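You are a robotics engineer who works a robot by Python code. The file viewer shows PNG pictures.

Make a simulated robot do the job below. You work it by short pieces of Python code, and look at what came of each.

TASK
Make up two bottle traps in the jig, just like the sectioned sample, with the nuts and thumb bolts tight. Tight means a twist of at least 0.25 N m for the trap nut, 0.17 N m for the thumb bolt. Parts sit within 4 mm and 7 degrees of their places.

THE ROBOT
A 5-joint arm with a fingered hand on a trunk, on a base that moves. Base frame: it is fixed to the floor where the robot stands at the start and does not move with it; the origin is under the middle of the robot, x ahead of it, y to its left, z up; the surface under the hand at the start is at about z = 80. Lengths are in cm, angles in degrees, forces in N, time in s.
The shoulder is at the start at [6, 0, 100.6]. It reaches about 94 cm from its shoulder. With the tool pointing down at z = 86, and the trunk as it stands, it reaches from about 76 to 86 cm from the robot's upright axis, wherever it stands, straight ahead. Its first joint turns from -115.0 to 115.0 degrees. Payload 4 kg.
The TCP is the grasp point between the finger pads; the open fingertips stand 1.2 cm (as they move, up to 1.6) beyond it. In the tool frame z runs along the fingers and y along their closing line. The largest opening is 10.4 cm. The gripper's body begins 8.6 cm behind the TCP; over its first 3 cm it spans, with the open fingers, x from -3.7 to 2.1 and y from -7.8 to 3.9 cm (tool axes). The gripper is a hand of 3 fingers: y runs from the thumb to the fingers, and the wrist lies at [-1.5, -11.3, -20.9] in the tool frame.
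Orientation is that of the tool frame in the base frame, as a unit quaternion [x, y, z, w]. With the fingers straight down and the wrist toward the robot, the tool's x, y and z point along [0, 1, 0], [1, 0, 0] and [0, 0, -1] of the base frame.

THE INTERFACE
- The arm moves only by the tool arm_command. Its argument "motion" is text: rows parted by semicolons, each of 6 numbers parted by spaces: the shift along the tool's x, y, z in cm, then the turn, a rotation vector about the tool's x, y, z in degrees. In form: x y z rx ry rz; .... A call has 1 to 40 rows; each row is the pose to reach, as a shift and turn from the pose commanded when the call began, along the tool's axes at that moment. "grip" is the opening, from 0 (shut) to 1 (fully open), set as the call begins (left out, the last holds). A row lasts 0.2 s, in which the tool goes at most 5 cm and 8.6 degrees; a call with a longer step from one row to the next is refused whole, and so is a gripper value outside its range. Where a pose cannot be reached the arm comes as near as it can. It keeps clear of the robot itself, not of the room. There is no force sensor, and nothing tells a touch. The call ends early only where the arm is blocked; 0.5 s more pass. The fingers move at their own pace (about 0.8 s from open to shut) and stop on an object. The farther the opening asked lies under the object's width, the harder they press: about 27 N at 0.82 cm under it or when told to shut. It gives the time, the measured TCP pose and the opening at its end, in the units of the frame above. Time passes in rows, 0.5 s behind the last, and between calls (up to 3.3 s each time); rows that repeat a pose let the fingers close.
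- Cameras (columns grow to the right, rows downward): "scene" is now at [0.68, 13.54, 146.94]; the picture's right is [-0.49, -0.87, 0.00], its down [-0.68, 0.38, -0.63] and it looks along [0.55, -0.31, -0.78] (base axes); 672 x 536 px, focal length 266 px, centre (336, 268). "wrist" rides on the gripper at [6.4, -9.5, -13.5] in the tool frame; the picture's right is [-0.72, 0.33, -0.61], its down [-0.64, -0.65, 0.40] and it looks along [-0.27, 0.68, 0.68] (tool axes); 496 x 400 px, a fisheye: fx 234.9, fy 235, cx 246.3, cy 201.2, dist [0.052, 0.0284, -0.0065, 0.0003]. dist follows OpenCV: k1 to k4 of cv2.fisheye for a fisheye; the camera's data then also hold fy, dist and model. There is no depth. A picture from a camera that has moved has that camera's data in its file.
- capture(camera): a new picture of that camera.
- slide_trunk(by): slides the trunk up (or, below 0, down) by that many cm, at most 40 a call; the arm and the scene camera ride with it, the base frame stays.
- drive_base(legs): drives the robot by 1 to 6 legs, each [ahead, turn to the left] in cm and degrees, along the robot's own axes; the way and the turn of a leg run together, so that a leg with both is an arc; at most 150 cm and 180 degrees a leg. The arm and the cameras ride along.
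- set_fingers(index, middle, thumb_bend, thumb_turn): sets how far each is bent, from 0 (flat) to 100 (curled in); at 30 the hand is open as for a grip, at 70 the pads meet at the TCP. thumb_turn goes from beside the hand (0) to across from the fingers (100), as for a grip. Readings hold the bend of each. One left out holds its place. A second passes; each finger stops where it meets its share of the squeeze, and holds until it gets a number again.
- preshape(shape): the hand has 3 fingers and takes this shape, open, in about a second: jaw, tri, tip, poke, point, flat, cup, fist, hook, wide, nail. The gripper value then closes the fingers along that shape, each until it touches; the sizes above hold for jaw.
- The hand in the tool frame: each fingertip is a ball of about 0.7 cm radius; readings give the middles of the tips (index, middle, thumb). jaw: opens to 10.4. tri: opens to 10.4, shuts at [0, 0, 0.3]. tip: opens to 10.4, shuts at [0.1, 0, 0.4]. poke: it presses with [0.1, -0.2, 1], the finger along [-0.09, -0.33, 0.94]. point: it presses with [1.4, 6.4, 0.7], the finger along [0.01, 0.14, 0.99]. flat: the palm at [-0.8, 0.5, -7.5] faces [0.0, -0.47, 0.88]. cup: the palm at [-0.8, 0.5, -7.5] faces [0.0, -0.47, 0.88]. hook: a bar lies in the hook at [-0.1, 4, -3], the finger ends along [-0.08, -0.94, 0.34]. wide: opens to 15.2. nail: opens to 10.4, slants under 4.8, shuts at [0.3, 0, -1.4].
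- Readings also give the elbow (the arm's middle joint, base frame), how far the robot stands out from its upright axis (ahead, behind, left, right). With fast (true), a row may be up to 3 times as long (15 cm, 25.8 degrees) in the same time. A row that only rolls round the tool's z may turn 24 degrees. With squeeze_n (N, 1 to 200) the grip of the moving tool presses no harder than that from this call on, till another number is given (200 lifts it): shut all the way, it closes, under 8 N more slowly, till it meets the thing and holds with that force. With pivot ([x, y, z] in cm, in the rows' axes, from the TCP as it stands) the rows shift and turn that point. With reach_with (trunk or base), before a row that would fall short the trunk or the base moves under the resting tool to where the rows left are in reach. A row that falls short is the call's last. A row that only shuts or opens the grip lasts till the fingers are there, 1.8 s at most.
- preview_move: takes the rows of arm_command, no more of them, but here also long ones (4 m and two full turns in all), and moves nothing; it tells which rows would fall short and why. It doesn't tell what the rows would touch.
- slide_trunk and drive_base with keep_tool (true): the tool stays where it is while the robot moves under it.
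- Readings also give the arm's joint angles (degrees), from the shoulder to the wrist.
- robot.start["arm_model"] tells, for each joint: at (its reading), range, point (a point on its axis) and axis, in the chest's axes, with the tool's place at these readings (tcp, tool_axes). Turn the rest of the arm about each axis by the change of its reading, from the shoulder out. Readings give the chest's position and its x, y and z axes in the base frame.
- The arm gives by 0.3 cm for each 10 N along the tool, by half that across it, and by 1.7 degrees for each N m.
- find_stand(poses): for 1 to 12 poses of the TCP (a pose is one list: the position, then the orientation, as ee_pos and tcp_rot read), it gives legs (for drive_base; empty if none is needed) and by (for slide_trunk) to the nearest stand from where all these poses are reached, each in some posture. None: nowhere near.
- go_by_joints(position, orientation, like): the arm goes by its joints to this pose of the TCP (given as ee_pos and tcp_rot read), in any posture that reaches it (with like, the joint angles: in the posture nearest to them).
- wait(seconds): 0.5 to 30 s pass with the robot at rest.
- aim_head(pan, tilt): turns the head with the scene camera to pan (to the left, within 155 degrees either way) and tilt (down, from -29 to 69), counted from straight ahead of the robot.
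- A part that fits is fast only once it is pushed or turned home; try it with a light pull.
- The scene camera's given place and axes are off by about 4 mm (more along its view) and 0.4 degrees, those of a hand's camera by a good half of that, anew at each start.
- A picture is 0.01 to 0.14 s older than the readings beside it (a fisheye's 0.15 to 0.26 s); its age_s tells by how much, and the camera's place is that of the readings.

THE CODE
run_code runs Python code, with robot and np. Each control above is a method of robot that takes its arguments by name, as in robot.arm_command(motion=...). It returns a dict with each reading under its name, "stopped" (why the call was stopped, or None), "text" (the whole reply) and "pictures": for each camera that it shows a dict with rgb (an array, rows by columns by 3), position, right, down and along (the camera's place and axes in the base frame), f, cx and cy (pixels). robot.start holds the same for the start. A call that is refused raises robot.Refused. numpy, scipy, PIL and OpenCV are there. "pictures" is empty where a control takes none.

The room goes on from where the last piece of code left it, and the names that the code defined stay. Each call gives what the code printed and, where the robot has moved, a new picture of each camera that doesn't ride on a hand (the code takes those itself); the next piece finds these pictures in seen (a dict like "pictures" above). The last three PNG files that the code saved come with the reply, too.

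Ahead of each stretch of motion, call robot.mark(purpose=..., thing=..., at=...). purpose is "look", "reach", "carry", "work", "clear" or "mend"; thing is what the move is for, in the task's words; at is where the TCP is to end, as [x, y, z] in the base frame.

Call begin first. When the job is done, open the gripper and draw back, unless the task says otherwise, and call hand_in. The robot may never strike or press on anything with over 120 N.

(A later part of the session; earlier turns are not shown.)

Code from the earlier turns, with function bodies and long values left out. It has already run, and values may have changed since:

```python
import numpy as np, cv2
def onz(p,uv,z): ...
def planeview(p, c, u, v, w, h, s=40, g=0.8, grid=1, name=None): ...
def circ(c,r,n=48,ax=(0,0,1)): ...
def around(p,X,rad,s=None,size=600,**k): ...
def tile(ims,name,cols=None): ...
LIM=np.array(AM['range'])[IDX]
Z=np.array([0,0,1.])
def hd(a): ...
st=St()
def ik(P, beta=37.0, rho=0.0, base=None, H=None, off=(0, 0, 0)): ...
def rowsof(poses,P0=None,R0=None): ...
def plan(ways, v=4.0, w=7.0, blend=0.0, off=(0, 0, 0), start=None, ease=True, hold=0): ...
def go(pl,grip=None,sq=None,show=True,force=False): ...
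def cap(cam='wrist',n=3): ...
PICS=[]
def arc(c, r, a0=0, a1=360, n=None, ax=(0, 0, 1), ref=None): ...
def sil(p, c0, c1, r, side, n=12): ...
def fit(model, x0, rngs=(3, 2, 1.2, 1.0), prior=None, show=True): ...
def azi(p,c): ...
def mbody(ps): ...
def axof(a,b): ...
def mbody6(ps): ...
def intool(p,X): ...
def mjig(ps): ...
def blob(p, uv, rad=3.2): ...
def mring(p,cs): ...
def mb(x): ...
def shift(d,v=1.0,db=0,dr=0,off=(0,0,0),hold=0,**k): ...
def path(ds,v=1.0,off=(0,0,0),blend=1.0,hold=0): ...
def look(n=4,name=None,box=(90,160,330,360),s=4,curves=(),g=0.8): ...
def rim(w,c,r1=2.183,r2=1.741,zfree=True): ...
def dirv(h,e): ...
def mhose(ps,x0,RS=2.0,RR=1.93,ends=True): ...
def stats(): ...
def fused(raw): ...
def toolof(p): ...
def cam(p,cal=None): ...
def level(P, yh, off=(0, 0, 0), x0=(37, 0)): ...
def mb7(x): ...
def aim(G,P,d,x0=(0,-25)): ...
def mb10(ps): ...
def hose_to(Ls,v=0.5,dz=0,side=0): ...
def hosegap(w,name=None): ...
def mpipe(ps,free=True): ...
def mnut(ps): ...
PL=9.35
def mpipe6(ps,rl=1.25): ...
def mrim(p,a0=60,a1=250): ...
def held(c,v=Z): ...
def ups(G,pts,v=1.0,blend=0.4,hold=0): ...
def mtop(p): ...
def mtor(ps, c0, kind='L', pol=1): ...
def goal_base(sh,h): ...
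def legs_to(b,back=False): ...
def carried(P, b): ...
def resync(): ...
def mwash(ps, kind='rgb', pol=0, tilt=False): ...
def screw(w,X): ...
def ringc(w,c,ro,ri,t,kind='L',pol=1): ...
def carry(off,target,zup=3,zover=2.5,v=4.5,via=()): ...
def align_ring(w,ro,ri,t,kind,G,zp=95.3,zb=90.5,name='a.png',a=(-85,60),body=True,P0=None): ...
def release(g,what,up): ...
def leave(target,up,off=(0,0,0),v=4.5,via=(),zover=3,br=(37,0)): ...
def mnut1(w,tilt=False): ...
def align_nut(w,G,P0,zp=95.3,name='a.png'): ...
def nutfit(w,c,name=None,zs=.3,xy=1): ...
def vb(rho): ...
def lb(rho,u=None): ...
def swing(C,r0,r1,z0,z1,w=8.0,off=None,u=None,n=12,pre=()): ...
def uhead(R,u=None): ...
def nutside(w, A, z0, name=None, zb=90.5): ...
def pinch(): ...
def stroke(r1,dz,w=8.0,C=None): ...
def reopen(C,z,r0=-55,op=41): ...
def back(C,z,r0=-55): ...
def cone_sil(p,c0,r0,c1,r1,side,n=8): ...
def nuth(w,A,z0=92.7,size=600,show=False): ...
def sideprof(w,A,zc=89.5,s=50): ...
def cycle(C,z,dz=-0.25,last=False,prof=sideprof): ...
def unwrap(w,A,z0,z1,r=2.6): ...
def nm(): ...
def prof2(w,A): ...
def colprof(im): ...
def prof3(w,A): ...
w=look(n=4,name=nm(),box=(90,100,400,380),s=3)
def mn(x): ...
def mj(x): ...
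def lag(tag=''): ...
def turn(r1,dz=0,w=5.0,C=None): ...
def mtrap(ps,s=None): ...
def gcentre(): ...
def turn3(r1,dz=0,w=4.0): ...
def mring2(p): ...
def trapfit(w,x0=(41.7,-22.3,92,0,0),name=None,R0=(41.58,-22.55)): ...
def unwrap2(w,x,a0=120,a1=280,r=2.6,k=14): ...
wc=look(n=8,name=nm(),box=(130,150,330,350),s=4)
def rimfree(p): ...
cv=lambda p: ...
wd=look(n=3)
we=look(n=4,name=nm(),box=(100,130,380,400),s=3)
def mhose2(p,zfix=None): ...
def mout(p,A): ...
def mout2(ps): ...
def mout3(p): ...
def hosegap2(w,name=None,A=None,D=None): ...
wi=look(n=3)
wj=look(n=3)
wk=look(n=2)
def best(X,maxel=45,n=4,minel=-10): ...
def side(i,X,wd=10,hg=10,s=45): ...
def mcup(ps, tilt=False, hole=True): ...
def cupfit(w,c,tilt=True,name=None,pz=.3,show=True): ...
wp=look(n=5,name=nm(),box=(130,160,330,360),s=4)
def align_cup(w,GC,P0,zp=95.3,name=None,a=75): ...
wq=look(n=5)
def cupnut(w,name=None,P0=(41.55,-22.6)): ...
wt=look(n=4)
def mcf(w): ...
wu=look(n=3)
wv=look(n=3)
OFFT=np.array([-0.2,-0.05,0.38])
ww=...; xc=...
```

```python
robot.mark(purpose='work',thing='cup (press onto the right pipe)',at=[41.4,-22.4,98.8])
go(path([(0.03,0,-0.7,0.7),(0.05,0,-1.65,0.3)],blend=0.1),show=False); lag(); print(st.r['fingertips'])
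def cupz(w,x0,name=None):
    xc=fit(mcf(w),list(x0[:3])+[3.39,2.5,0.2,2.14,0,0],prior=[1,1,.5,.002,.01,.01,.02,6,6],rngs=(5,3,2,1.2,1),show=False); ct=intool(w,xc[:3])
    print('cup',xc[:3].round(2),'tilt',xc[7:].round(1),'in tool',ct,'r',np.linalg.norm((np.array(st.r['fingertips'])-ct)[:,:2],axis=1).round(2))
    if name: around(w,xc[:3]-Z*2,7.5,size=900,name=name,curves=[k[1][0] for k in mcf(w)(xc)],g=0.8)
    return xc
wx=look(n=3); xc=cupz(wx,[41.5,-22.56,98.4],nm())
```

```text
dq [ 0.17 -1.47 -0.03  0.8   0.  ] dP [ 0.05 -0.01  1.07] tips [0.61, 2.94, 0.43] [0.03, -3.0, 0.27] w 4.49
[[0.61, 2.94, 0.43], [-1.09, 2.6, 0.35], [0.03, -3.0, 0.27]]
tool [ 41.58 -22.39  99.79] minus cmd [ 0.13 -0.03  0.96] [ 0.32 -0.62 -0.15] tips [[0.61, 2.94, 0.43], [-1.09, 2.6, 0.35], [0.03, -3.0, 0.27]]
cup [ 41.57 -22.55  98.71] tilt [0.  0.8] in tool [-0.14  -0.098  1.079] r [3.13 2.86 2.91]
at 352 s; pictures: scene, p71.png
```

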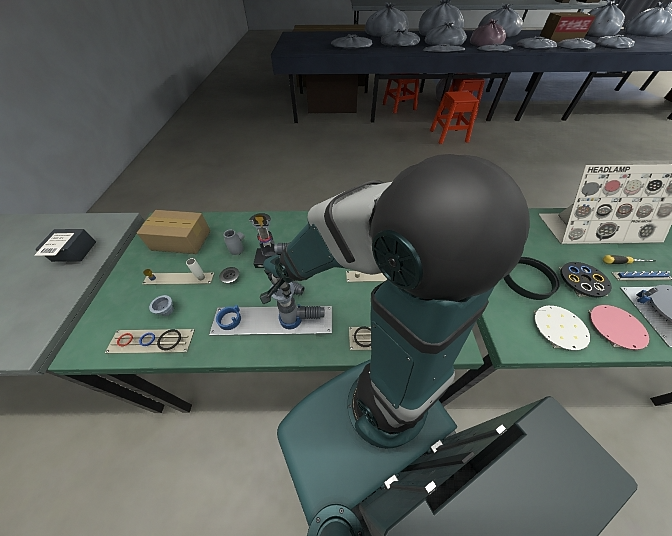

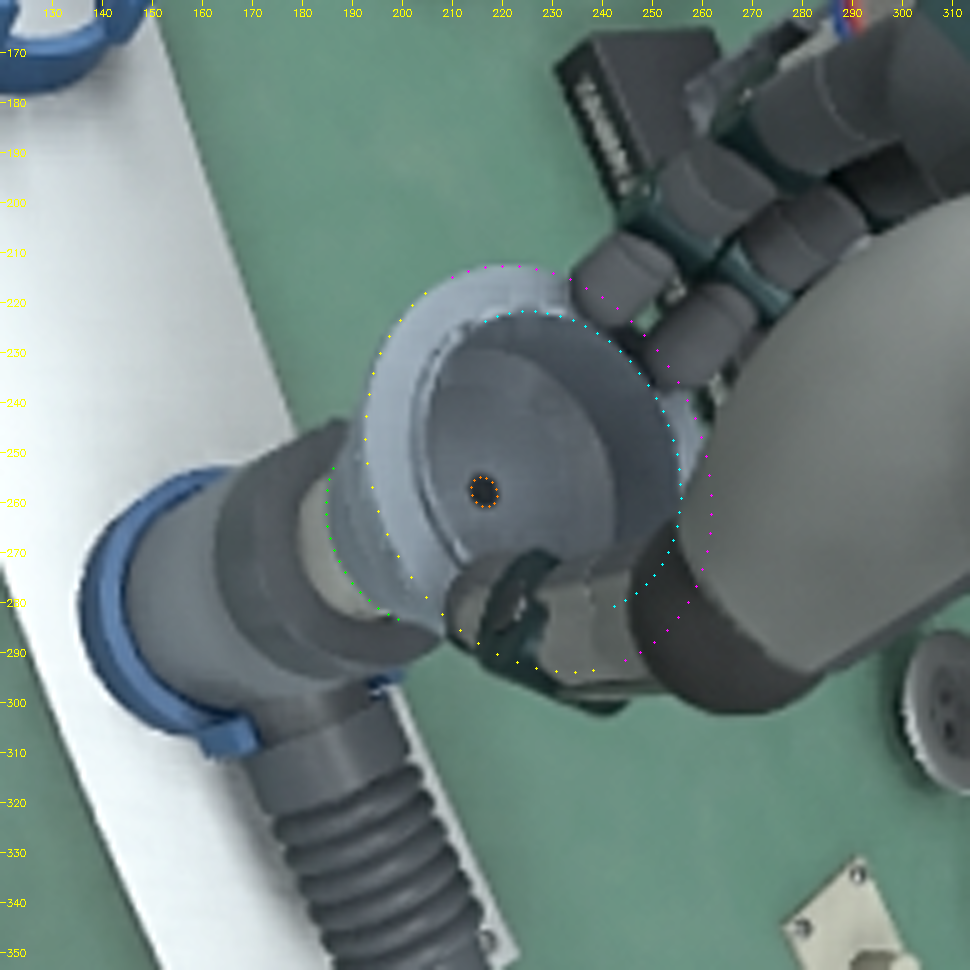

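```python
def sview(i,zc=95.5,hg=16,s=55,X=(68.2,-16.2),hdg=-97.8):
    p=cam(PICS[i]); return planeview(p,[X[0],X[1],zc],hd(hdg),Z,9,hg,s=s,g=0.65)
bs=best([68.2,-16.2,96],maxel=40,n=12,minel=-15); print(np.round(bs,1))
tile([sview(i) for i in (11,13,26)],nm(),cols=3)
```

```text
[[ 23.9   1.   13. ]
 [ 34.8  20.8  26. ]
 [ 36.8  29.4  23. ]
 [ 38.4  16.5  93. ]
 [ 38.9  15.  117. ]
 [ 39.6  13.5  37. ]
 [ 40.3  12.6 114. ]
 [ 40.3  15.9  48. ]
 [ 40.8  19.7  47. ]
 [109.5  35.3  45. ]]
at 352 s; pictures: p72.png
```

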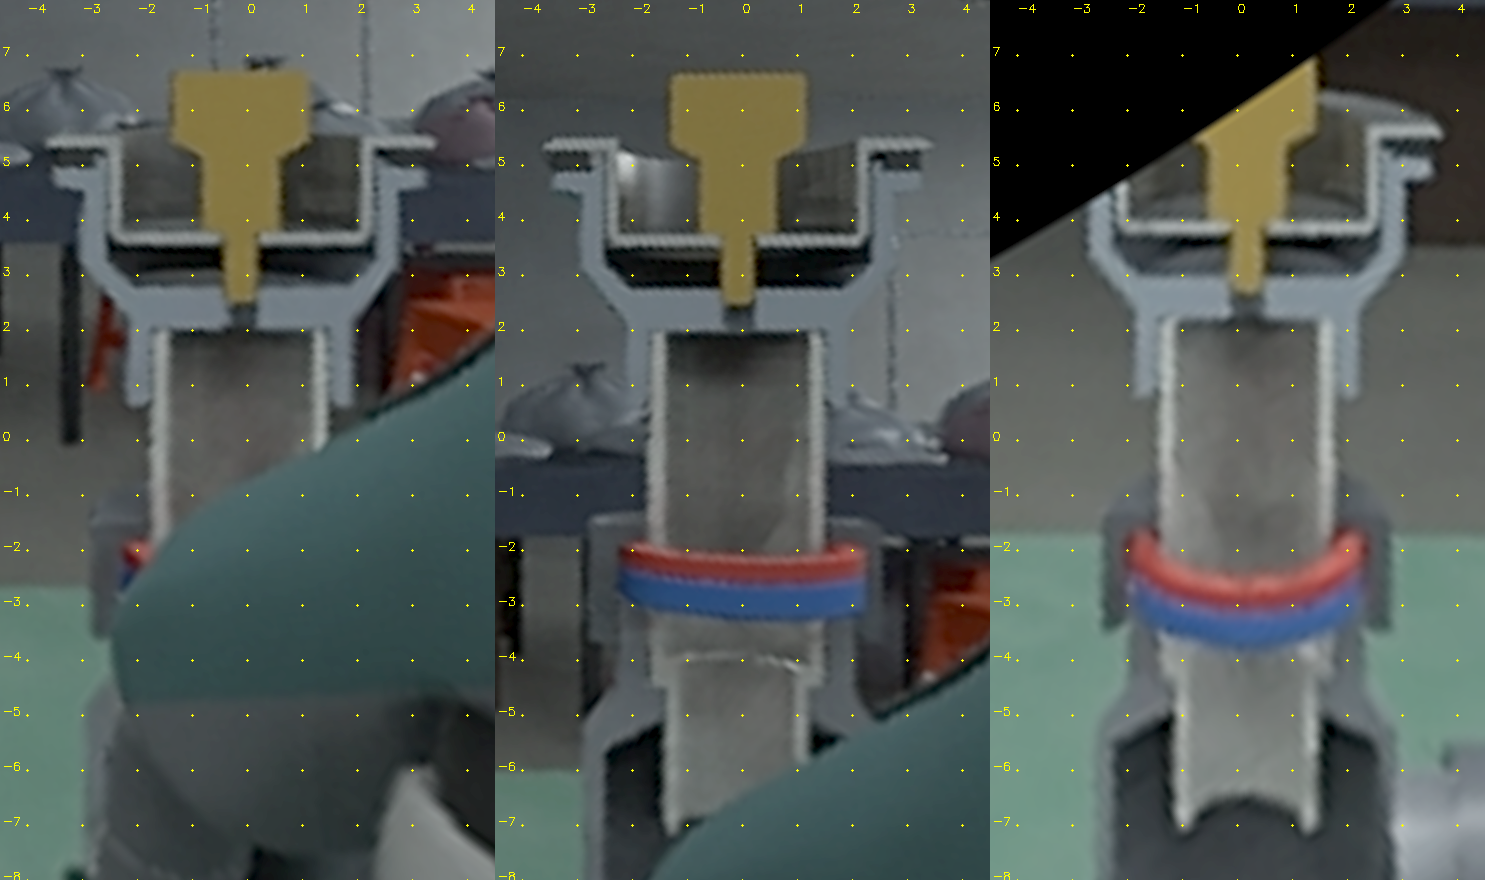

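```python
for nme,p in (('wi',wi),('wj',wj),('wk',wk),('w',w),('wc',wc),('wd',wd)):
    print(nme); x=fit(mtop(p),[41.6,-22.5,95.3],prior=[1,1,.5],rngs=(5,3,2,1.2,1))
print('nut')
for nme,p in (('wi',wi),('wj',wj),('wk',wk),('we',we),('wp',wp),('wq',wq),('ww',ww),('wx',wx)):
    mn=lambda y:[(p,arc(y[:3],2.603,azi(p,y)+70,azi(p,y)+290),'rgb',0),(p,arc([y[0],y[1],y[2]-2.33],2.603,azi(p,y)+110,azi(p,y)+250),'L',1)]
    print(nme,end=' '); fit(mn,[41.55,-22.55,91.96],prior=[1,1,.5],rngs=(4,3,2,1.2,1))
s1=cam(cap('scene',n=10))
def vview(p,X,wd=10,hg=16,s=50):
    d=np.array(X)-p['position']; d[2]=0; d/=np.linalg.norm(d); return planeview(p,X,np.cross(d,Z),Z,wd,hg,s=s,g=0.7)
tile([vview(wx,[41.55,-22.56,94]),vview(s1,[41.55,-22.56,94])],nm(),cols=2)
```

```text
wi
fit [ 41.749 -22.208  95.511] sd [0.015 0.009 0.014] n 89 med 0.19 per curve [(60, 60), (26, 26)]
wj
fit [ 41.729 -22.54   95.476] sd [0.007 0.004 0.006] n 89 med 0.1 per curve [(60, 60), (26, 26)]
wk
fit [ 41.586 -22.507  95.408] sd [0.008 0.004 0.007] n 89 med 0.1 per curve [(60, 60), (26, 26)]
w
fit [ 41.893 -22.695  95.37 ] sd [0.014 0.002 0.015] n 89 med 0.1 per curve [(60, 60), (26, 26)]
wc
fit [ 44.355 -22.219  93.15 ] sd [0.124 0.016 0.121] n 22 med 0.15 per curve [(15, 60), (4, 26)]
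wd
fit [ 41.86  -22.655  95.376] sd [0.058 0.004 0.054] n 37 med 0.09 per curve [(24, 60), (10, 26)]
nut
wi fit [ 41.553 -22.393  92.179] sd [0.031 0.024 0.068] n 54 med 0.34 per curve [(30, 36), (21, 23)]
wj fit [ 41.584 -22.643  92.061] sd [0.033 0.02  0.065] n 59 med 0.33 per curve [(34, 36), (22, 23)]
wk fit [ 41.407 -22.647  92.079] sd [0.022 0.014 0.046] n 55 med 0.26 per curve [(31, 36), (21, 23)]
we fit [ 41.585 -22.688  91.952] sd [0.025 0.016 0.039] n 57 med 0.21 per curve [(31, 36), (23, 23)]
wp fit [ 41.32  -22.507  92.252] sd [0.058 0.013 0.176] n 59 med 0.23 per curve [(34, 36), (22, 23)]
wq fit [ 41.487 -22.624  91.952] sd [0.048 0.011 0.126] n 53 med 0.2 per curve [(27, 36), (23, 23)]
ww fit [ 41.509 -22.582  91.931] sd [0.044 0.012 0.118] n 53 med 0.2 per curve [(28, 36), (22, 23)]
wx fit [ 41.611 -22.543  92.019] sd [0.039 0.011 0.103] n 52 med 0.19 per curve [(27, 36), (22, 23)]
at 352 s; pictures: p73.png
```

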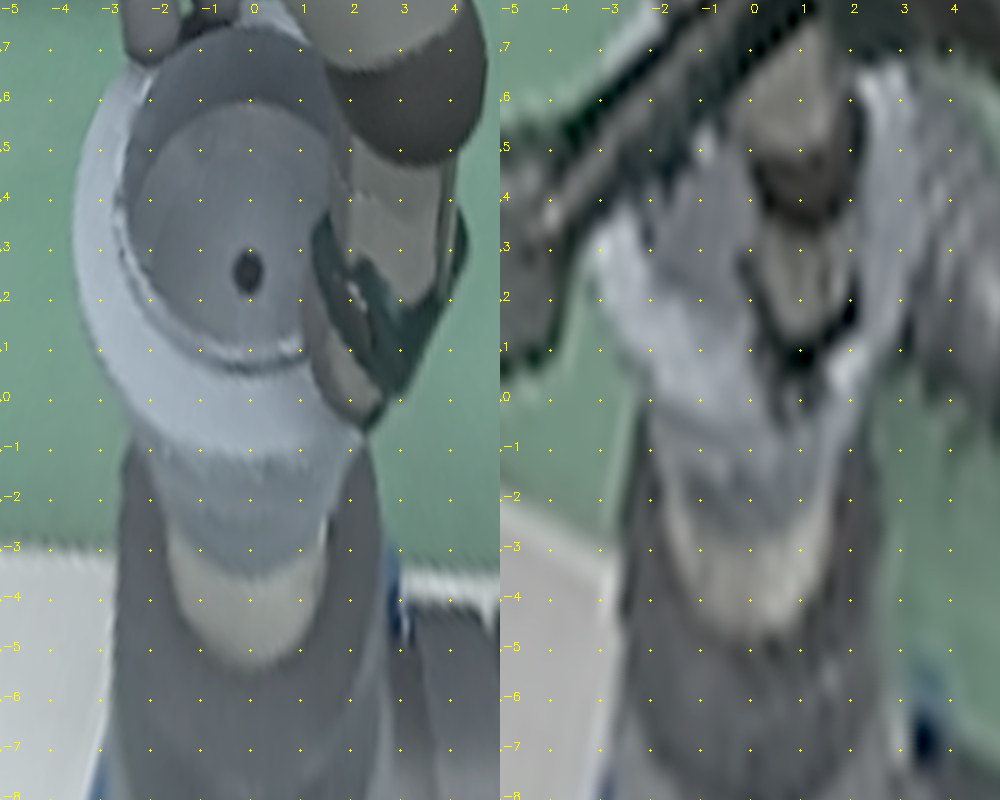

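```python
go(shift((-0.04,0,-0.45),v=0.2),show=False); lag(); print(st.r['fingertips'])
wx2=look(n=3); xc=cupz(wx2,[41.55,-22.56,98.5],nm())
```

```text
dq [ 0.2  -2.03 -0.5   2.23  0.  ] dP [ 0.09 -0.02  1.52] tips [0.61, 2.94, 0.43] [0.03, -3.0, 0.27] w 4.35
[[0.61, 2.94, 0.43], [-1.06, 2.97, 0.39], [0.03, -3.0, 0.27]]
tool [ 41.53 -22.38  99.77] minus cmd [ 0.12 -0.02  1.39] [ 0.19 -0.42 -0.15] tips [[0.61, 2.94, 0.43], [-1.06, 2.97, 0.39], [0.03, -3.0, 0.27]]
cup [ 41.46 -22.57  98.74] tilt [0.3 0.6] in tool [-0.13  -0.164  1.023] r [3.19 3.27 2.84]
at 354 s; pictures: scene, p74.png
```

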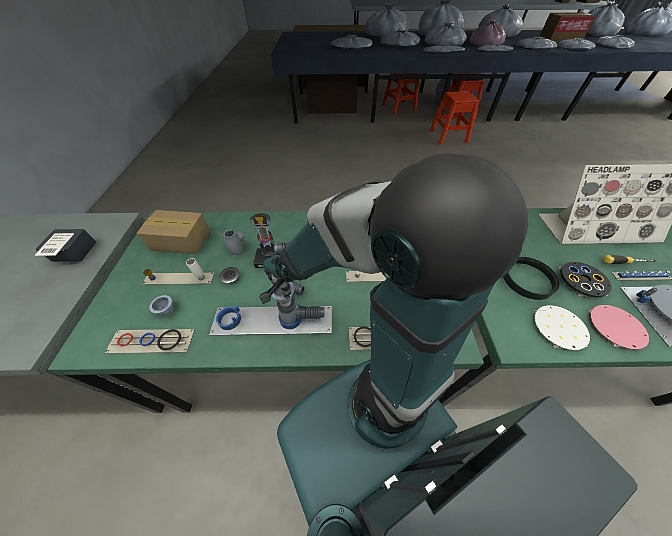

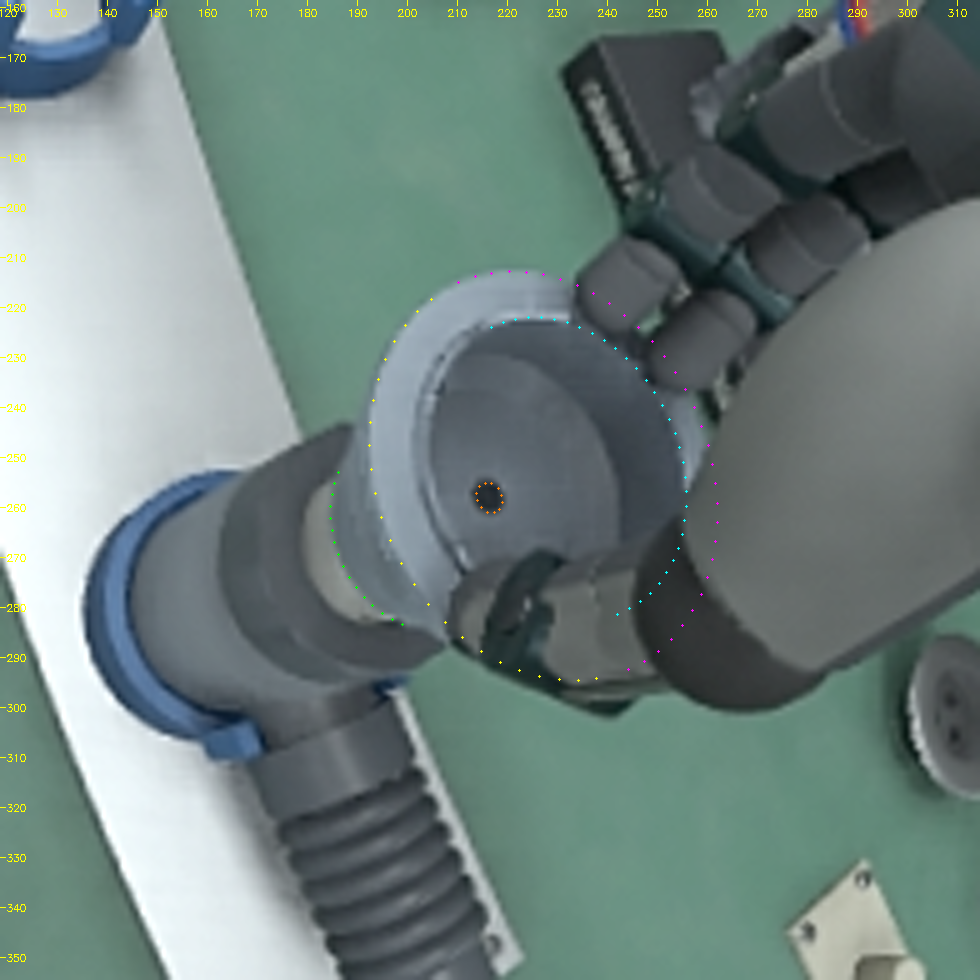

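```python
OFFK=np.array([-0.2,-0.1,0.38])
k=ik([41.5,-22.57,95.3],off=OFFK); print(k['ok'],k['q'])
robot.mark(purpose='reach',thing='cup (right trap)',at=[41.5,-22.4,95.7])
go(shift((0,0,2.1),v=1.5),show=False)
go(shift((0,0,0)),grip=0.85,show=False); print(st.r['fingertips'])
wy=look(n=3); xc=cupz(wy,[41.5,-22.56,98.7])
go(plan([(xc[0],xc[1],95.3,37,0)],off=OFFK,v=2.0),show=False); lag()
wy2=look(n=3); xc=cupz(wy2,xc,nm())
```

```text
False [ -7.959   5.597 146.101  -8.698   0.   ]
[[0.61, 5.02, 0.43], [-1.11, 5.15, 0.48], [-0.1, -5.17, 0.27]]
tool [ 41.36 -22.34 100.53] minus cmd [-0.06  0.02  0.05] [ 0.06  0.12 -0.08] tips [[0.61, 5.02, 0.43], [-1.11, 5.15, 0.48], [-0.1, -5.17, 0.27]]
cup [ 41.48 -22.54  98.75] tilt [0.7 0.8] in tool [-0.238  0.016  1.782] r [5.08 5.21 5.19]
Traceback (most recent call last):
  File "code160", line 7, in <module>
    go(plan([(xc[0],xc[1],95.3,37,0)],off=OFFK,v=2.0),show=False); lag()
    ~~^^^^^^^^^^^^^^^^^^^^^^^^^^^^^^^^^^^^^^^^^^^^^^^^^^^^^^^^^^^
Exception: out of reach [ 41.469 -22.318  96.08 ] [ -8.014   4.939 146.021  -7.96    0.   ]
at 355 s; pictures: scene
```

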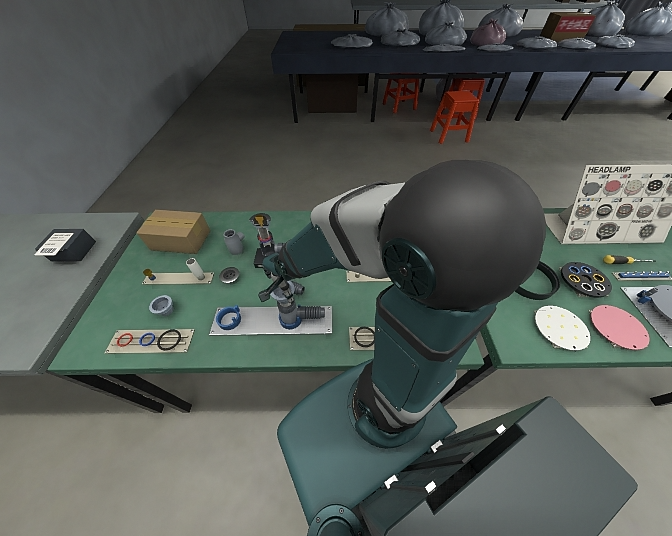

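```python
print(LIM); am=robot.start['arm_model']; print(am if len(str(am))<2500 else str(am)[:2500])
for H in (112.68,110,108,105,100):
    print(H,[ (ik(P,off=OFFK,H=H)['q'].round(1).tolist()) for P in ([41.5,-22.55,95.0],[76.9,-2.3,88.6],[76.9,-2.3,96])])
```

```text
[[-112.  112.]
 [ -18.  155.]
 [   2.  147.]
 [-115.  115.]
 [-172.  172.]]
{'at': [33.61, -17.62, 0.0, 132.06, 0.0, 28.57, 0.63], 'range': [[-112.0, 112.0], [-18.0, 155.0], [0.0, 0.0], [2.0, 147.0], [0.0, 0.0], [-115.0, 115.0], [-172.0, 172.0]], 'point': [[6.0, -0.01, -9.99], [6.0, -0.01, 0.01], [3.43, 1.7, 9.71], [0.41, 3.71, 33.48], [10.3, -2.87, 32.19], [28.59, -15.02, 22.22], [32.09, -17.35, 16.63]], 'axis': [[0.0, 0.0001, -1.0], [0.5536, 0.8328, 0.0], [0.0, 0.0, 0.0], [0.5536, 0.8328, 0.0], [0.0, 0.0, 0.0], [0.5536, 0.8328, 0.0], [0.5012, -0.3331, -0.7987]], 'slides': [False, False, False, False, False, False, False], 'tcp': [38.9, -20.02, 1.3], 'tool_axes': [[0.5608, 0.8279, 0.0066], [0.8279, -0.5609, -0.0001], [0.0037, 0.0055, -1.0]]}
112.68 [[-8.0, 6.2, 146.2, -9.4, 0.0], [-8.8, 72.7, 38.4, 31.9, 0.0], [-8.8, 66.9, 37.7, 38.5, 0.0]]
110 [[-8.0, 1.3, 145.3, -3.6, 0.0], [-8.8, 70.3, 38.8, 33.9, 0.0], [-8.8, 65.6, 35.8, 41.6, 0.0]]
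108 [[-8.0, -2.1, 144.4, 0.8, 0.0], [-8.8, 68.7, 38.6, 35.7, 0.0], [-8.8, 64.9, 33.8, 44.3, 0.0]]
105 [[-8.0, -6.7, 142.5, 7.2, 0.0], [-8.8, 66.7, 37.5, 38.8, 0.0], [-8.8, 64.9, 29.1, 49.0, 0.0]]
100 [[-8.0, -12.8, 138.4, 17.4, 0.0], [-8.8, 64.8, 33.0, 45.1, 0.0], [-8.8, 69.4, 12.3, 61.3, 0.0]]
at 355 s; pictures: none, as the robot has not moved
```

```python
pl=plan([(xc[0],xc[1],95.3,37,0)],off=OFFK,v=2.0)
pv=robot.preview_move(motion=rowsof([(k['P'],k['R']) for k in pl]) if False else rowsof(pl)); print(pv['text'][:600])
```

```text
Traceback (most recent call last):
  File "code162", line 2, in <module>
    pv=robot.preview_move(motion=rowsof([(k['P'],k['R']) for k in pl]) if False else rowsof(pl)); print(pv['text'][:600])
                                                                                     ~~~~~~^^^^
ValueError: too many values to unpack (expected 2)
at 355 s; pictures: none, as the robot has not moved
```

```python
pv=robot.preview_move(motion=rowsof([(k['P'],k['R']) for k in pl])); print(pv['text'][:600])
```

```text
every row is in reach
fingertips at the last pose, as now bent (base frame): [[45.7, -19.4, 95.3], [46.5, -20.9, 95.3], [36.9, -24.8, 95.4]]
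at 355 s; pictures: scene
```

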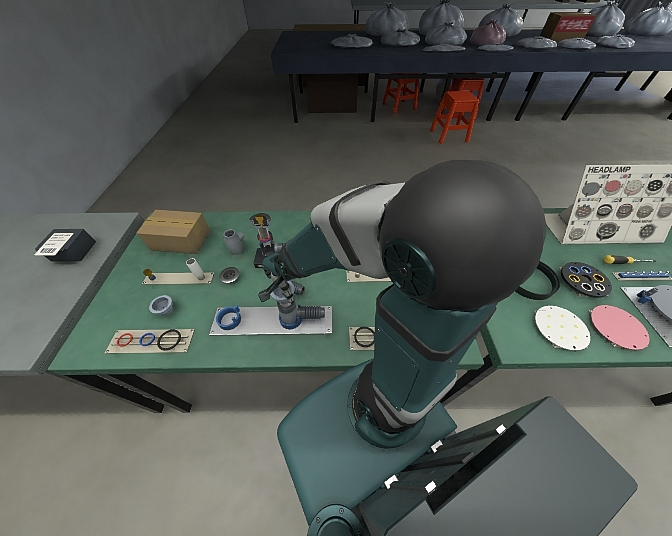

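```python
go(pl,force=True,show=False); lag()
wy2=look(n=3); xc=cupz(wy2,xc)
go(shift((0,0,0),hold=1),grip=0,sq=8,force=True,show=False); lag(); print(st.r['fingertips'])
wy3=look(n=3); xc=cupz(wy3,xc,nm())
```

```text
dq [ 0.01 -0.51  0.38  0.13  0.2 ] dP [0.08 0.06 0.05] tips [0.61, 5.02, 0.43] [0.02, -5.32, 0.34] w 8.9
tool [ 41.41 -22.35  95.74] minus cmd [-0.07 -0.03  0.06] [ 0.03  0.15 -0.14] tips [[0.61, 5.02, 0.43], [-1.11, 5.15, 0.48], [0.02, -5.32, 0.34]]
cup [ 41.51 -22.54  98.54] tilt [0.9 0.7] in tool [-0.208 -0.007 -2.805] r [5.09 5.24 5.32]
 dq [ 0.01 -0.51  0.38  0.03  0.2 ] dP [0.09 0.05 0.07] tips [0.64, 2.8, 0.38] [-0.02, -3.52, 0.28] w 4.42
[[0.64, 2.8, 0.38], [-1.16, 2.32, 0.46], [-0.02, -3.52, 0.28]]
tool [ 41.43 -22.34  95.76] minus cmd [-0.05 -0.03  0.08] [ 0.06  0.09 -0.14] tips [[0.64, 2.8, 0.38], [-1.16, 2.32, 0.46], [-0.02, -3.52, 0.28]]
cup [ 41.33 -22.69  98.73] tilt [1.  0.2] in tool [-0.256 -0.255 -2.976] r [3.18 2.73 3.27]
at 359 s; pictures: scene, p75.png
```

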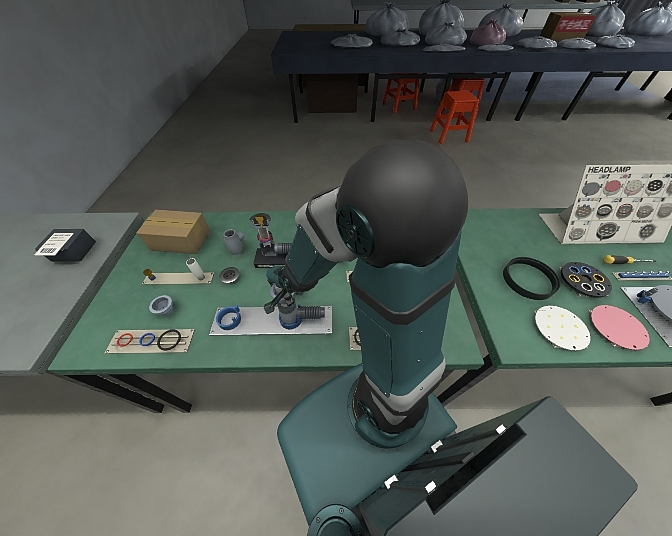

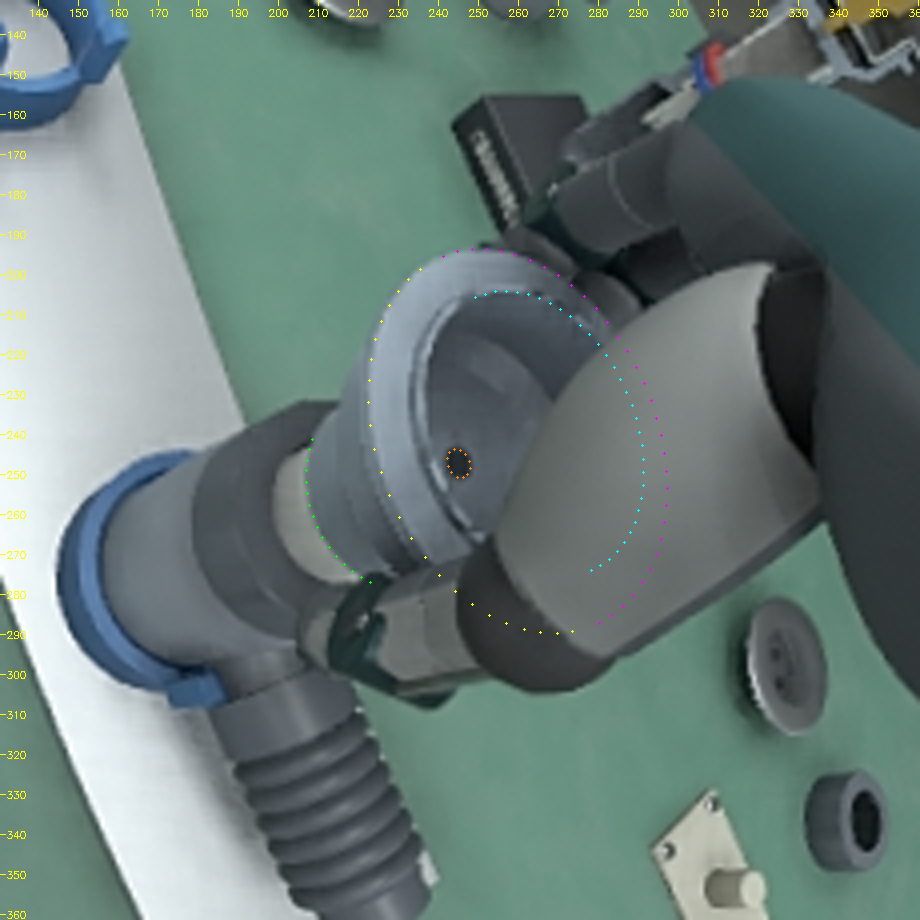

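```python
robot.mark(purpose='work',thing='cup (light pull to try the fit)',at=[41.5,-22.4,96.2])
xt0=trapfit(wy3,x0=(41.5,-22.6,91.96,0,0))
go(shift((0.05,0.03,0.55),v=0.3),force=True,show=False); lag(); print(st.r['fingertips'])
wz=look(n=3); xc=cupz(wz,xc[:3]+[0,0,.5],nm()); xt=trapfit(wz,x0=(41.5,-22.6,92.2,0,0))
tile([vview(wy3,[41.5,-22.6,90],wd=10,hg=24,s=35),vview(wz,[41.5,-22.6,90],wd=10,hg=24,s=35)],nm(),cols=2)
```

```text
fit [ 41.373 -22.595  92.25    0.476  -1.745] sd [0.037 0.009 0.07  0.138 0.373] n 95 med 0.2 per curve [(15, 21), (8, 18), (21, 23), (12, 12), (11, 12), (11, 12), (12, 12), (0, 12)]
fit [ 41.773 -22.562   3.115   3.627] sd [0.011 0.007 0.011 0.01 ] n 54 med 0.1 per curve [(22, 22), (8, 9), (20, 20)]
top [ 41.37 -22.6   92.25] axis [-0.03  -0.008  1.   ] at ring [ 41.64 -22.52  83.55] ring [ 41.77 -22.56   3.11   3.63] in tool [-0.212 -0.126  4.655]
 dq [ 0.02 -0.24  0.34 -0.19  0.1 ] dP [ 0.01 -0.02 -0.07] tips [0.63, 2.36, 0.33] [-0.05, -3.15, 0.22] w 4.13
[[0.63, 2.36, 0.33], [-1.05, 2.29, 0.37], [-0.05, -3.15, 0.22]]
tool [ 41.48 -22.31  96.2 ] minus cmd [-0.04 -0.02 -0.03] [ 0.13 -0.04 -0.09] tips [[0.63, 2.36, 0.33], [-1.05, 2.29, 0.37], [-0.05, -3.15, 0.22]]
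cup [ 41.48 -22.68  99.27] tilt [0.3 1.6] in tool [-0.321 -0.165 -3.067] r [2.7  2.56 3.  ]
fit [ 41.178 -22.76   92.494   1.491  -2.527] sd [0.037 0.01  0.073 0.14  0.323] n 99 med 0.19 per curve [(17, 21), (11, 18), (22, 23), (12, 12), (9, 12), (12, 12), (11, 12), (0, 12)]
fit [ 41.696 -22.546   3.106   3.621] sd [0.012 0.007 0.011 0.01 ] n 54 med 0.1 per curve [(22, 22), (8, 9), (20, 20)]
top [ 41.18 -22.76  92.49] axis [-0.044 -0.026  0.999] at ring [ 41.56 -22.53  83.81] ring [ 41.7  -22.55   3.11   3.62] in tool [-0.261 -0.428  4.854]
at 360 s; pictures: scene, p76.png, p77.png
```

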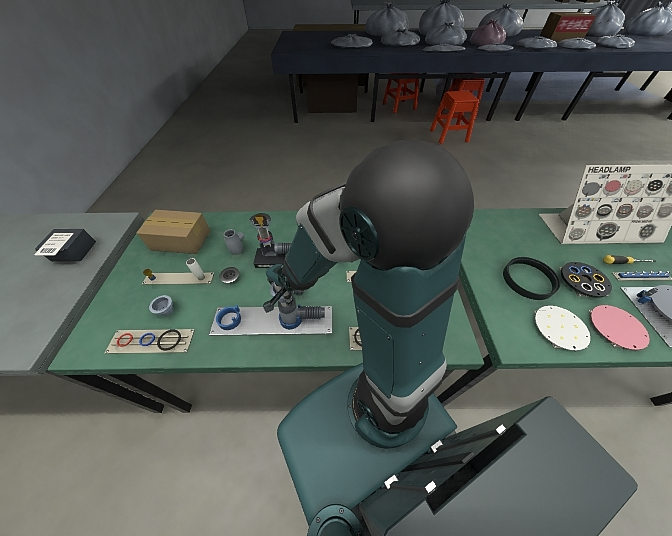

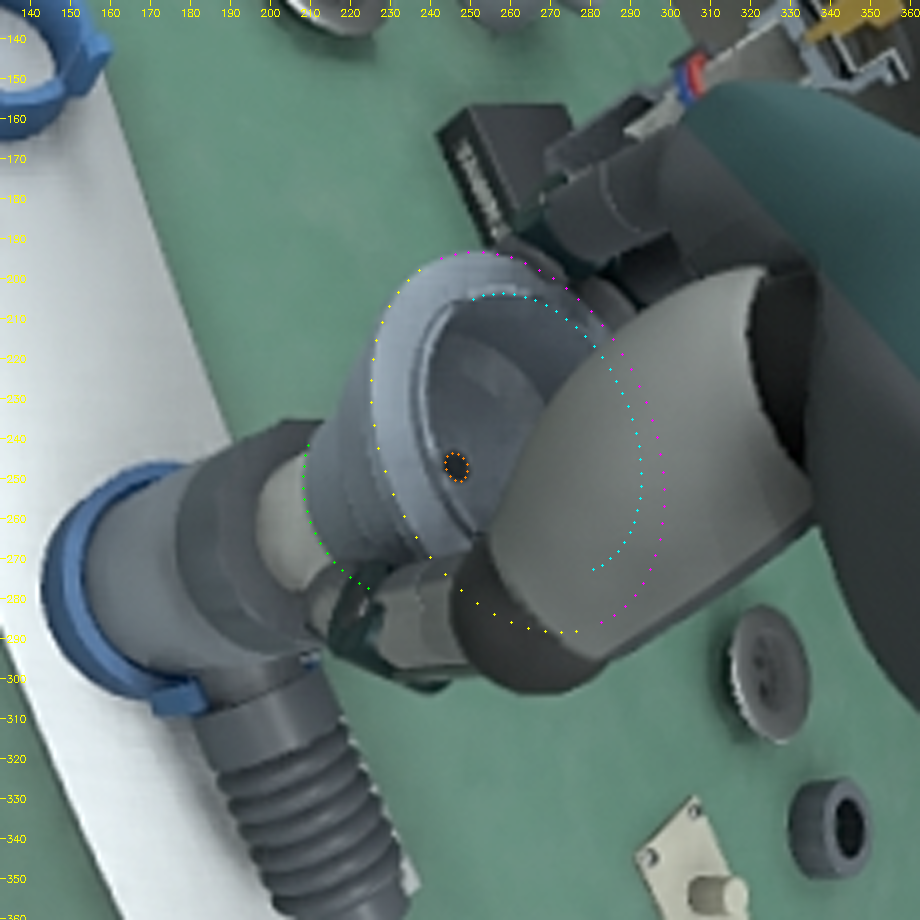

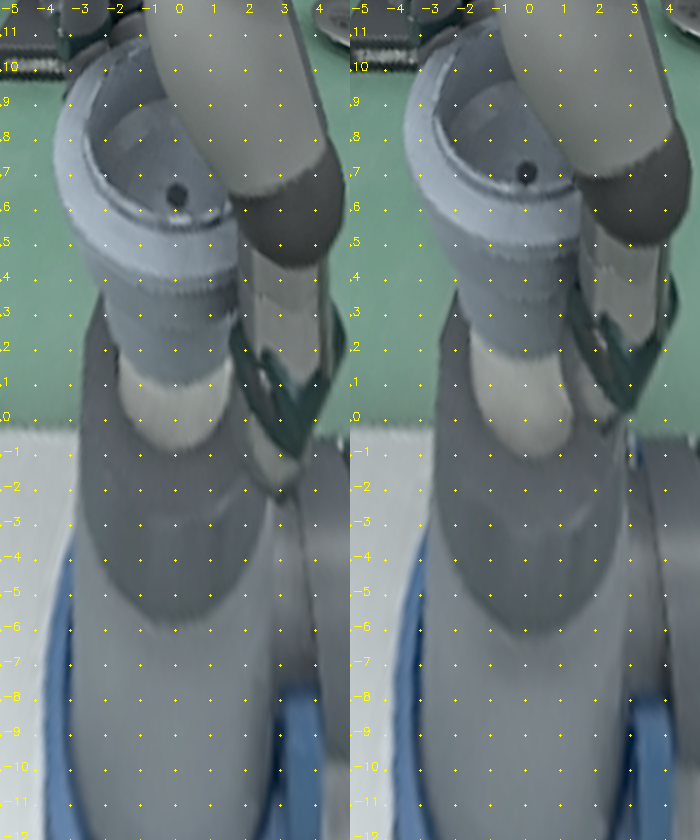

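```python
robot.mark(purpose='mend',thing='cup (fit did not catch; lift clear)',at=[41.5,-22.3,99.2])
go(shift((0.05,0.08,3.0),v=1.0),grip=0,sq=14,force=True,show=False); lag(); print(st.r['fingertips'])
wA=look(n=4); xc=cupz(wA,xc[:3]+[0,0,3.0],nm())
```

```text
dq [ 0.09 -0.39  0.33  0.06  0.2 ] dP [-0.08 -0.11  0.01] tips [0.6, 2.22, 0.32] [-0.05, -2.92, 0.18] w 3.91
[[0.6, 2.22, 0.32], [-1.08, 2.24, 0.38], [-0.05, -2.92, 0.18]]
tool [ 41.47 -22.27  99.2 ] minus cmd [-0.11 -0.07 -0.03] [ 0.11  0.08 -0.25] tips [[0.6, 2.22, 0.32], [-1.08, 2.24, 0.38], [-0.05, -2.92, 0.18]]
cup [ 41.39 -22.74 102.42] tilt [2.4 1.8] in tool [-0.362 -0.291 -3.217] r [2.69 2.63 2.65]
at 362 s; pictures: scene, p78.png
```

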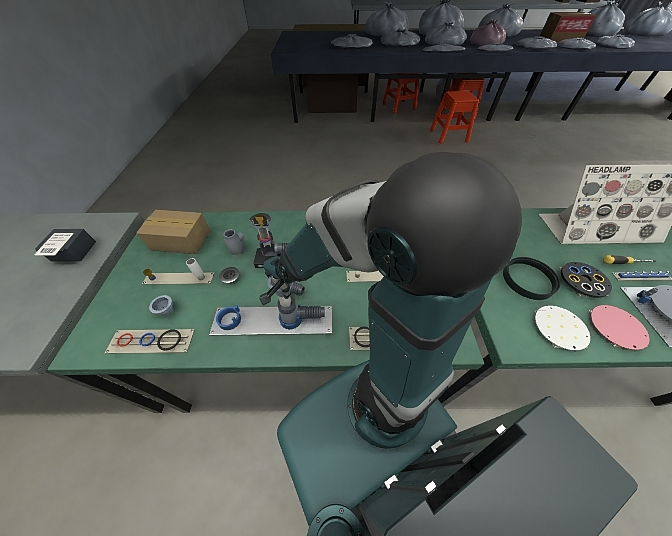

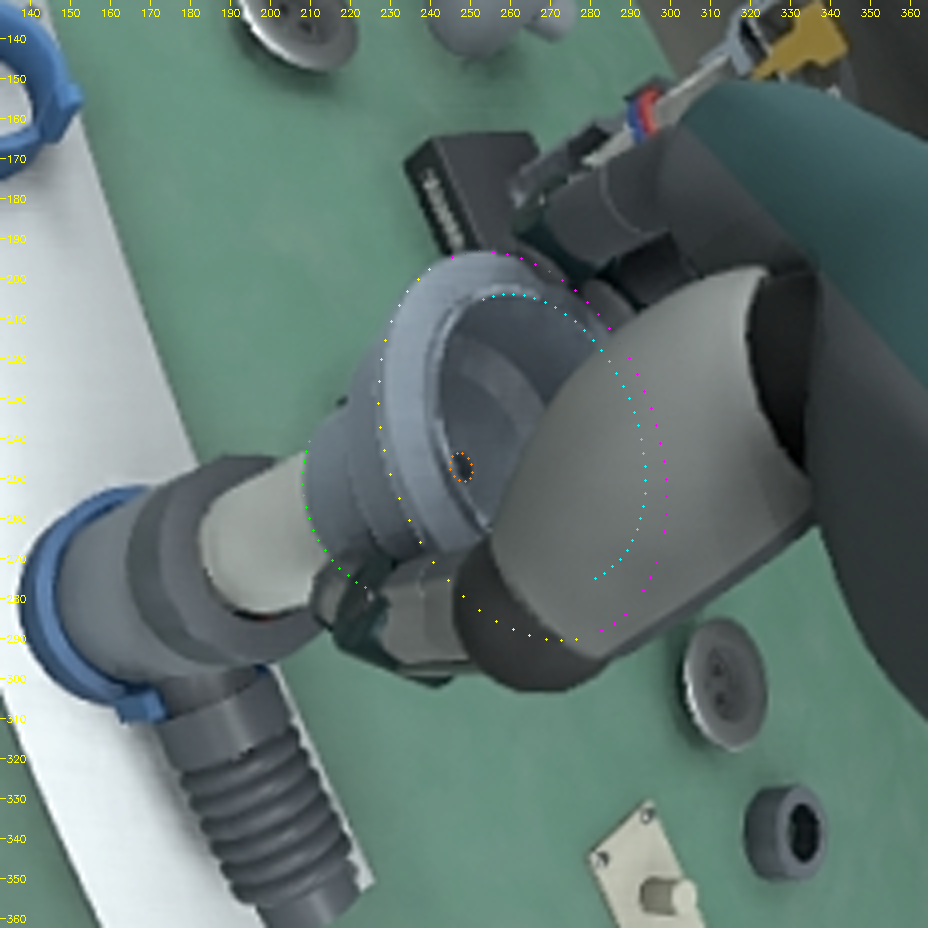

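```python
wA=look(n=8)
c=xc[:3]; v=axof(xc[7],xc[8])[:,2]
def mcp(w):
    mc0=mcf(w)
    def m(x):
        c=np.array(x[:3]); v=axof(x[7],x[8])[:,2]; az=azi(w,c)
        return mc0(x)+[(w,arc(c-v*x[9],1.555,az+115,az+245,ax=v),'L',-1)]+[(w,sil(w,c-v*5.6,c-v*8.5,1.555,s),'L',-1) for s in (1,-1)]
    return m
for d0 in (9.0,9.4):
    xq=fit(mcp(wA),list(xc)+[d0],prior=[1,1,.5,.002,.01,.01,.02,6,6,1],rngs=(4,3,2,1.2,1))
mn=lambda y:[(wA,arc(y[:3],2.603,azi(wA,y)+70,azi(wA,y)+290),'rgb',0),(wA,arc([y[0],y[1],y[2]-2.33],2.603,azi(wA,y)+110,azi(wA,y)+250),'L',1)]
xn=fit(mn,[41.5,-22.6,91.96],prior=[1,1,.01],rngs=(4,3,2,1.2,1))
v=axof(xq[7],xq[8])[:,2]; print('shoulder',xq[:3]-v*xq[9],'nut',xn)
around(wA,[41.4,-22.6,95],7,size=1000,name=nm(),curves=[k[1][0] for k in mcp(wA)(xq)+mn(xn)]+[circ(xn,1.67)],g=0.7)
s1=cam(cap('scene',n=10))
tile([vview(wA,[41.5,-22.6,95],wd=10,hg=20,s=45),vview(s1,[41.5,-22.6,95],wd=10,hg=20,s=45)],nm(),cols=2)
bs=best([64.45,9.5,85],maxel=40,n=3); print(bs); tile([side(b[2],[64.45,9.5,85],wd=8,hg=12,s=60) for b in bs]+[sview(13,zc=93.5,hg=12,s=60)],nm(),cols=4)
```

```text
tool [ 41.47 -22.27  99.2 ] minus cmd [-0.11 -0.07 -0.03] [ 0.11  0.08 -0.25] tips [[0.6, 2.22, 0.32], [-1.08, 2.24, 0.38], [-0.05, -2.92, 0.18]]
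fit [ 41.532 -22.7   102.36    3.39    2.494   0.198   2.07    1.178   4.247   9.292] sd [0.015 0.004 0.017 0.001 0.007 0.005 0.007 0.047 0.08  0.026] n 93 med 0.1 per curve [(10, 33), (14, 25), (6, 33), (11, 12), (9, 16), (21, 21), (11, 12), (1, 12)]
fit [ 41.533 -22.699 102.359   3.39    2.494   0.198   2.071   1.172   4.25    9.293] sd [0.016 0.005 0.017 0.001 0.007 0.005 0.008 0.048 0.082 0.027] n 93 med 0.1 per curve [(10, 33), (14, 25), (6, 33), (11, 12), (9, 16), (21, 21), (11, 12), (1, 12)]
fit [ 41.3   -22.688  91.961] sd [0.009 0.01  0.009] n 52 med 0.19 per curve [(26, 36), (23, 23)]
shoulder [ 40.844 -22.51   93.093] nut [ 41.3   -22.688  91.961]
[(np.float64(27.6455140596864), np.float64(38.18679500272129), 11), (np.float64(49.50021116648848), np.float64(25.21121539843), 117), (np.float64(50.04095585764377), np.float64(24.082589124276492), 36)]
at 362 s; pictures: p79.png, p80.png
```

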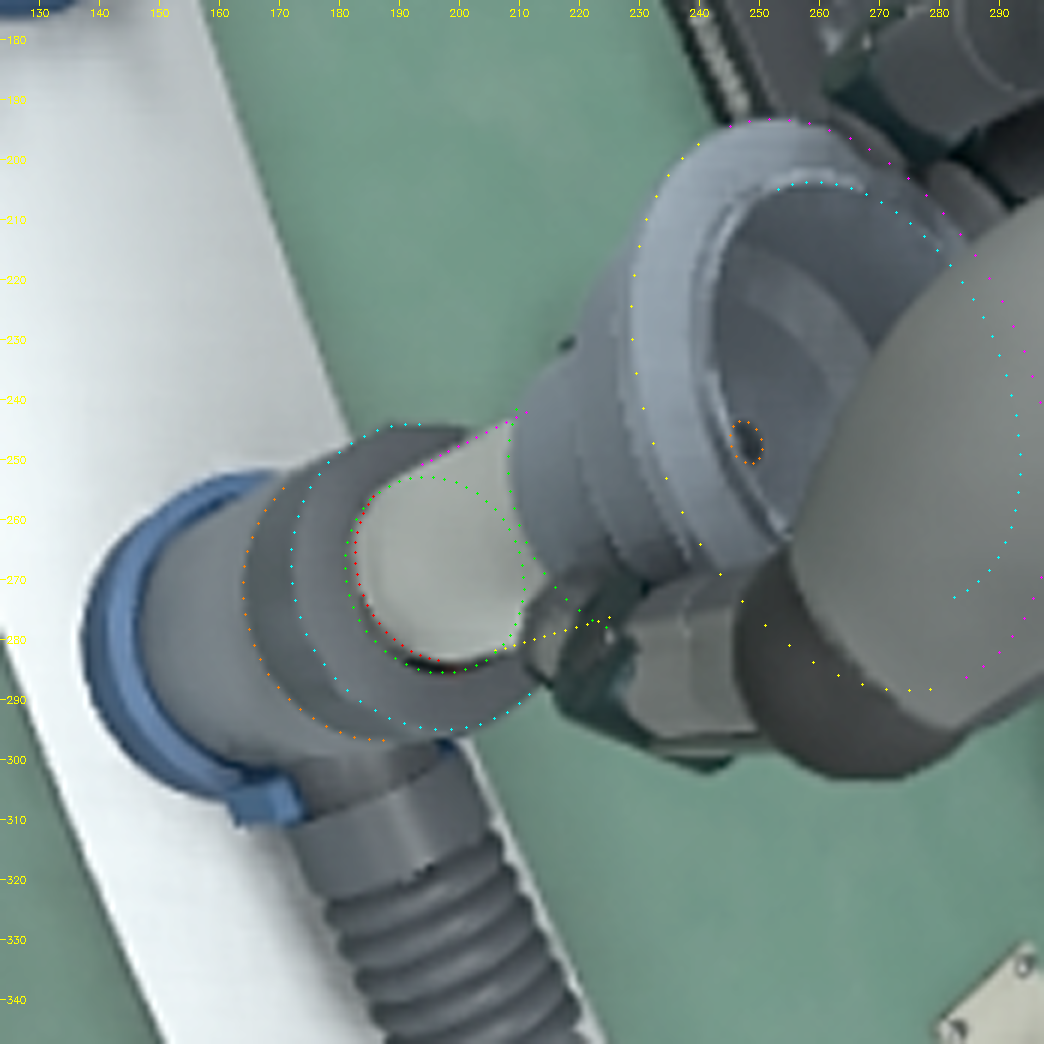

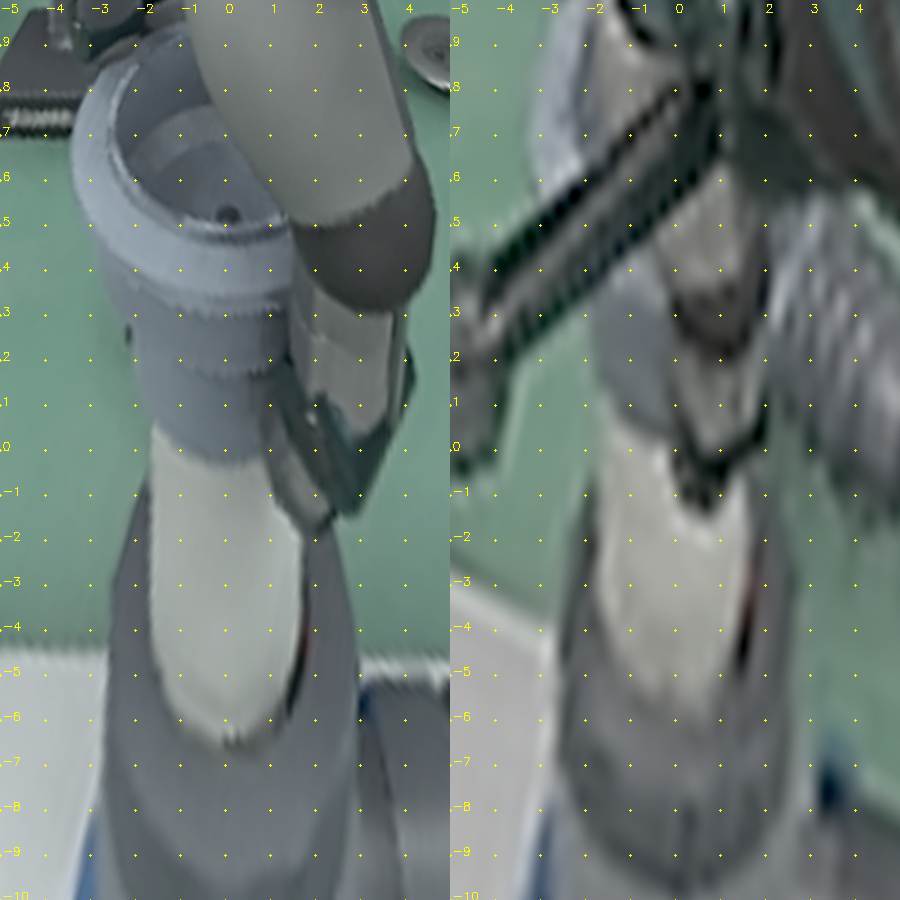

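```python
bs=best([64.45,9.5,85],maxel=40,n=3)
ims=[side(b[2],[64.45,9.5,85],wd=6,hg=12,s=70) for b in bs[:2]]
p=cam(PICS[13]); ims.append(planeview(p,[68.2,-16.2,94.5],hd(-97.8),Z,8,12,s=70,g=0.65))
p=cam(PICS[26]); ims.append(planeview(p,[68.2,-16.2,94.5],hd(-97.8),Z,8,12,s=70,g=0.65))
tile(ims,'q1_'+nm(),cols=4); print(PL)
```

```text
9.35
at 362 s; pictures: none, as the robot has not moved
```

```python
tile(ims[:2],nm(),cols=2); tile(ims[2:],nm(),cols=2)
```

```text
at 362 s; pictures: p83.png, p84.png
```

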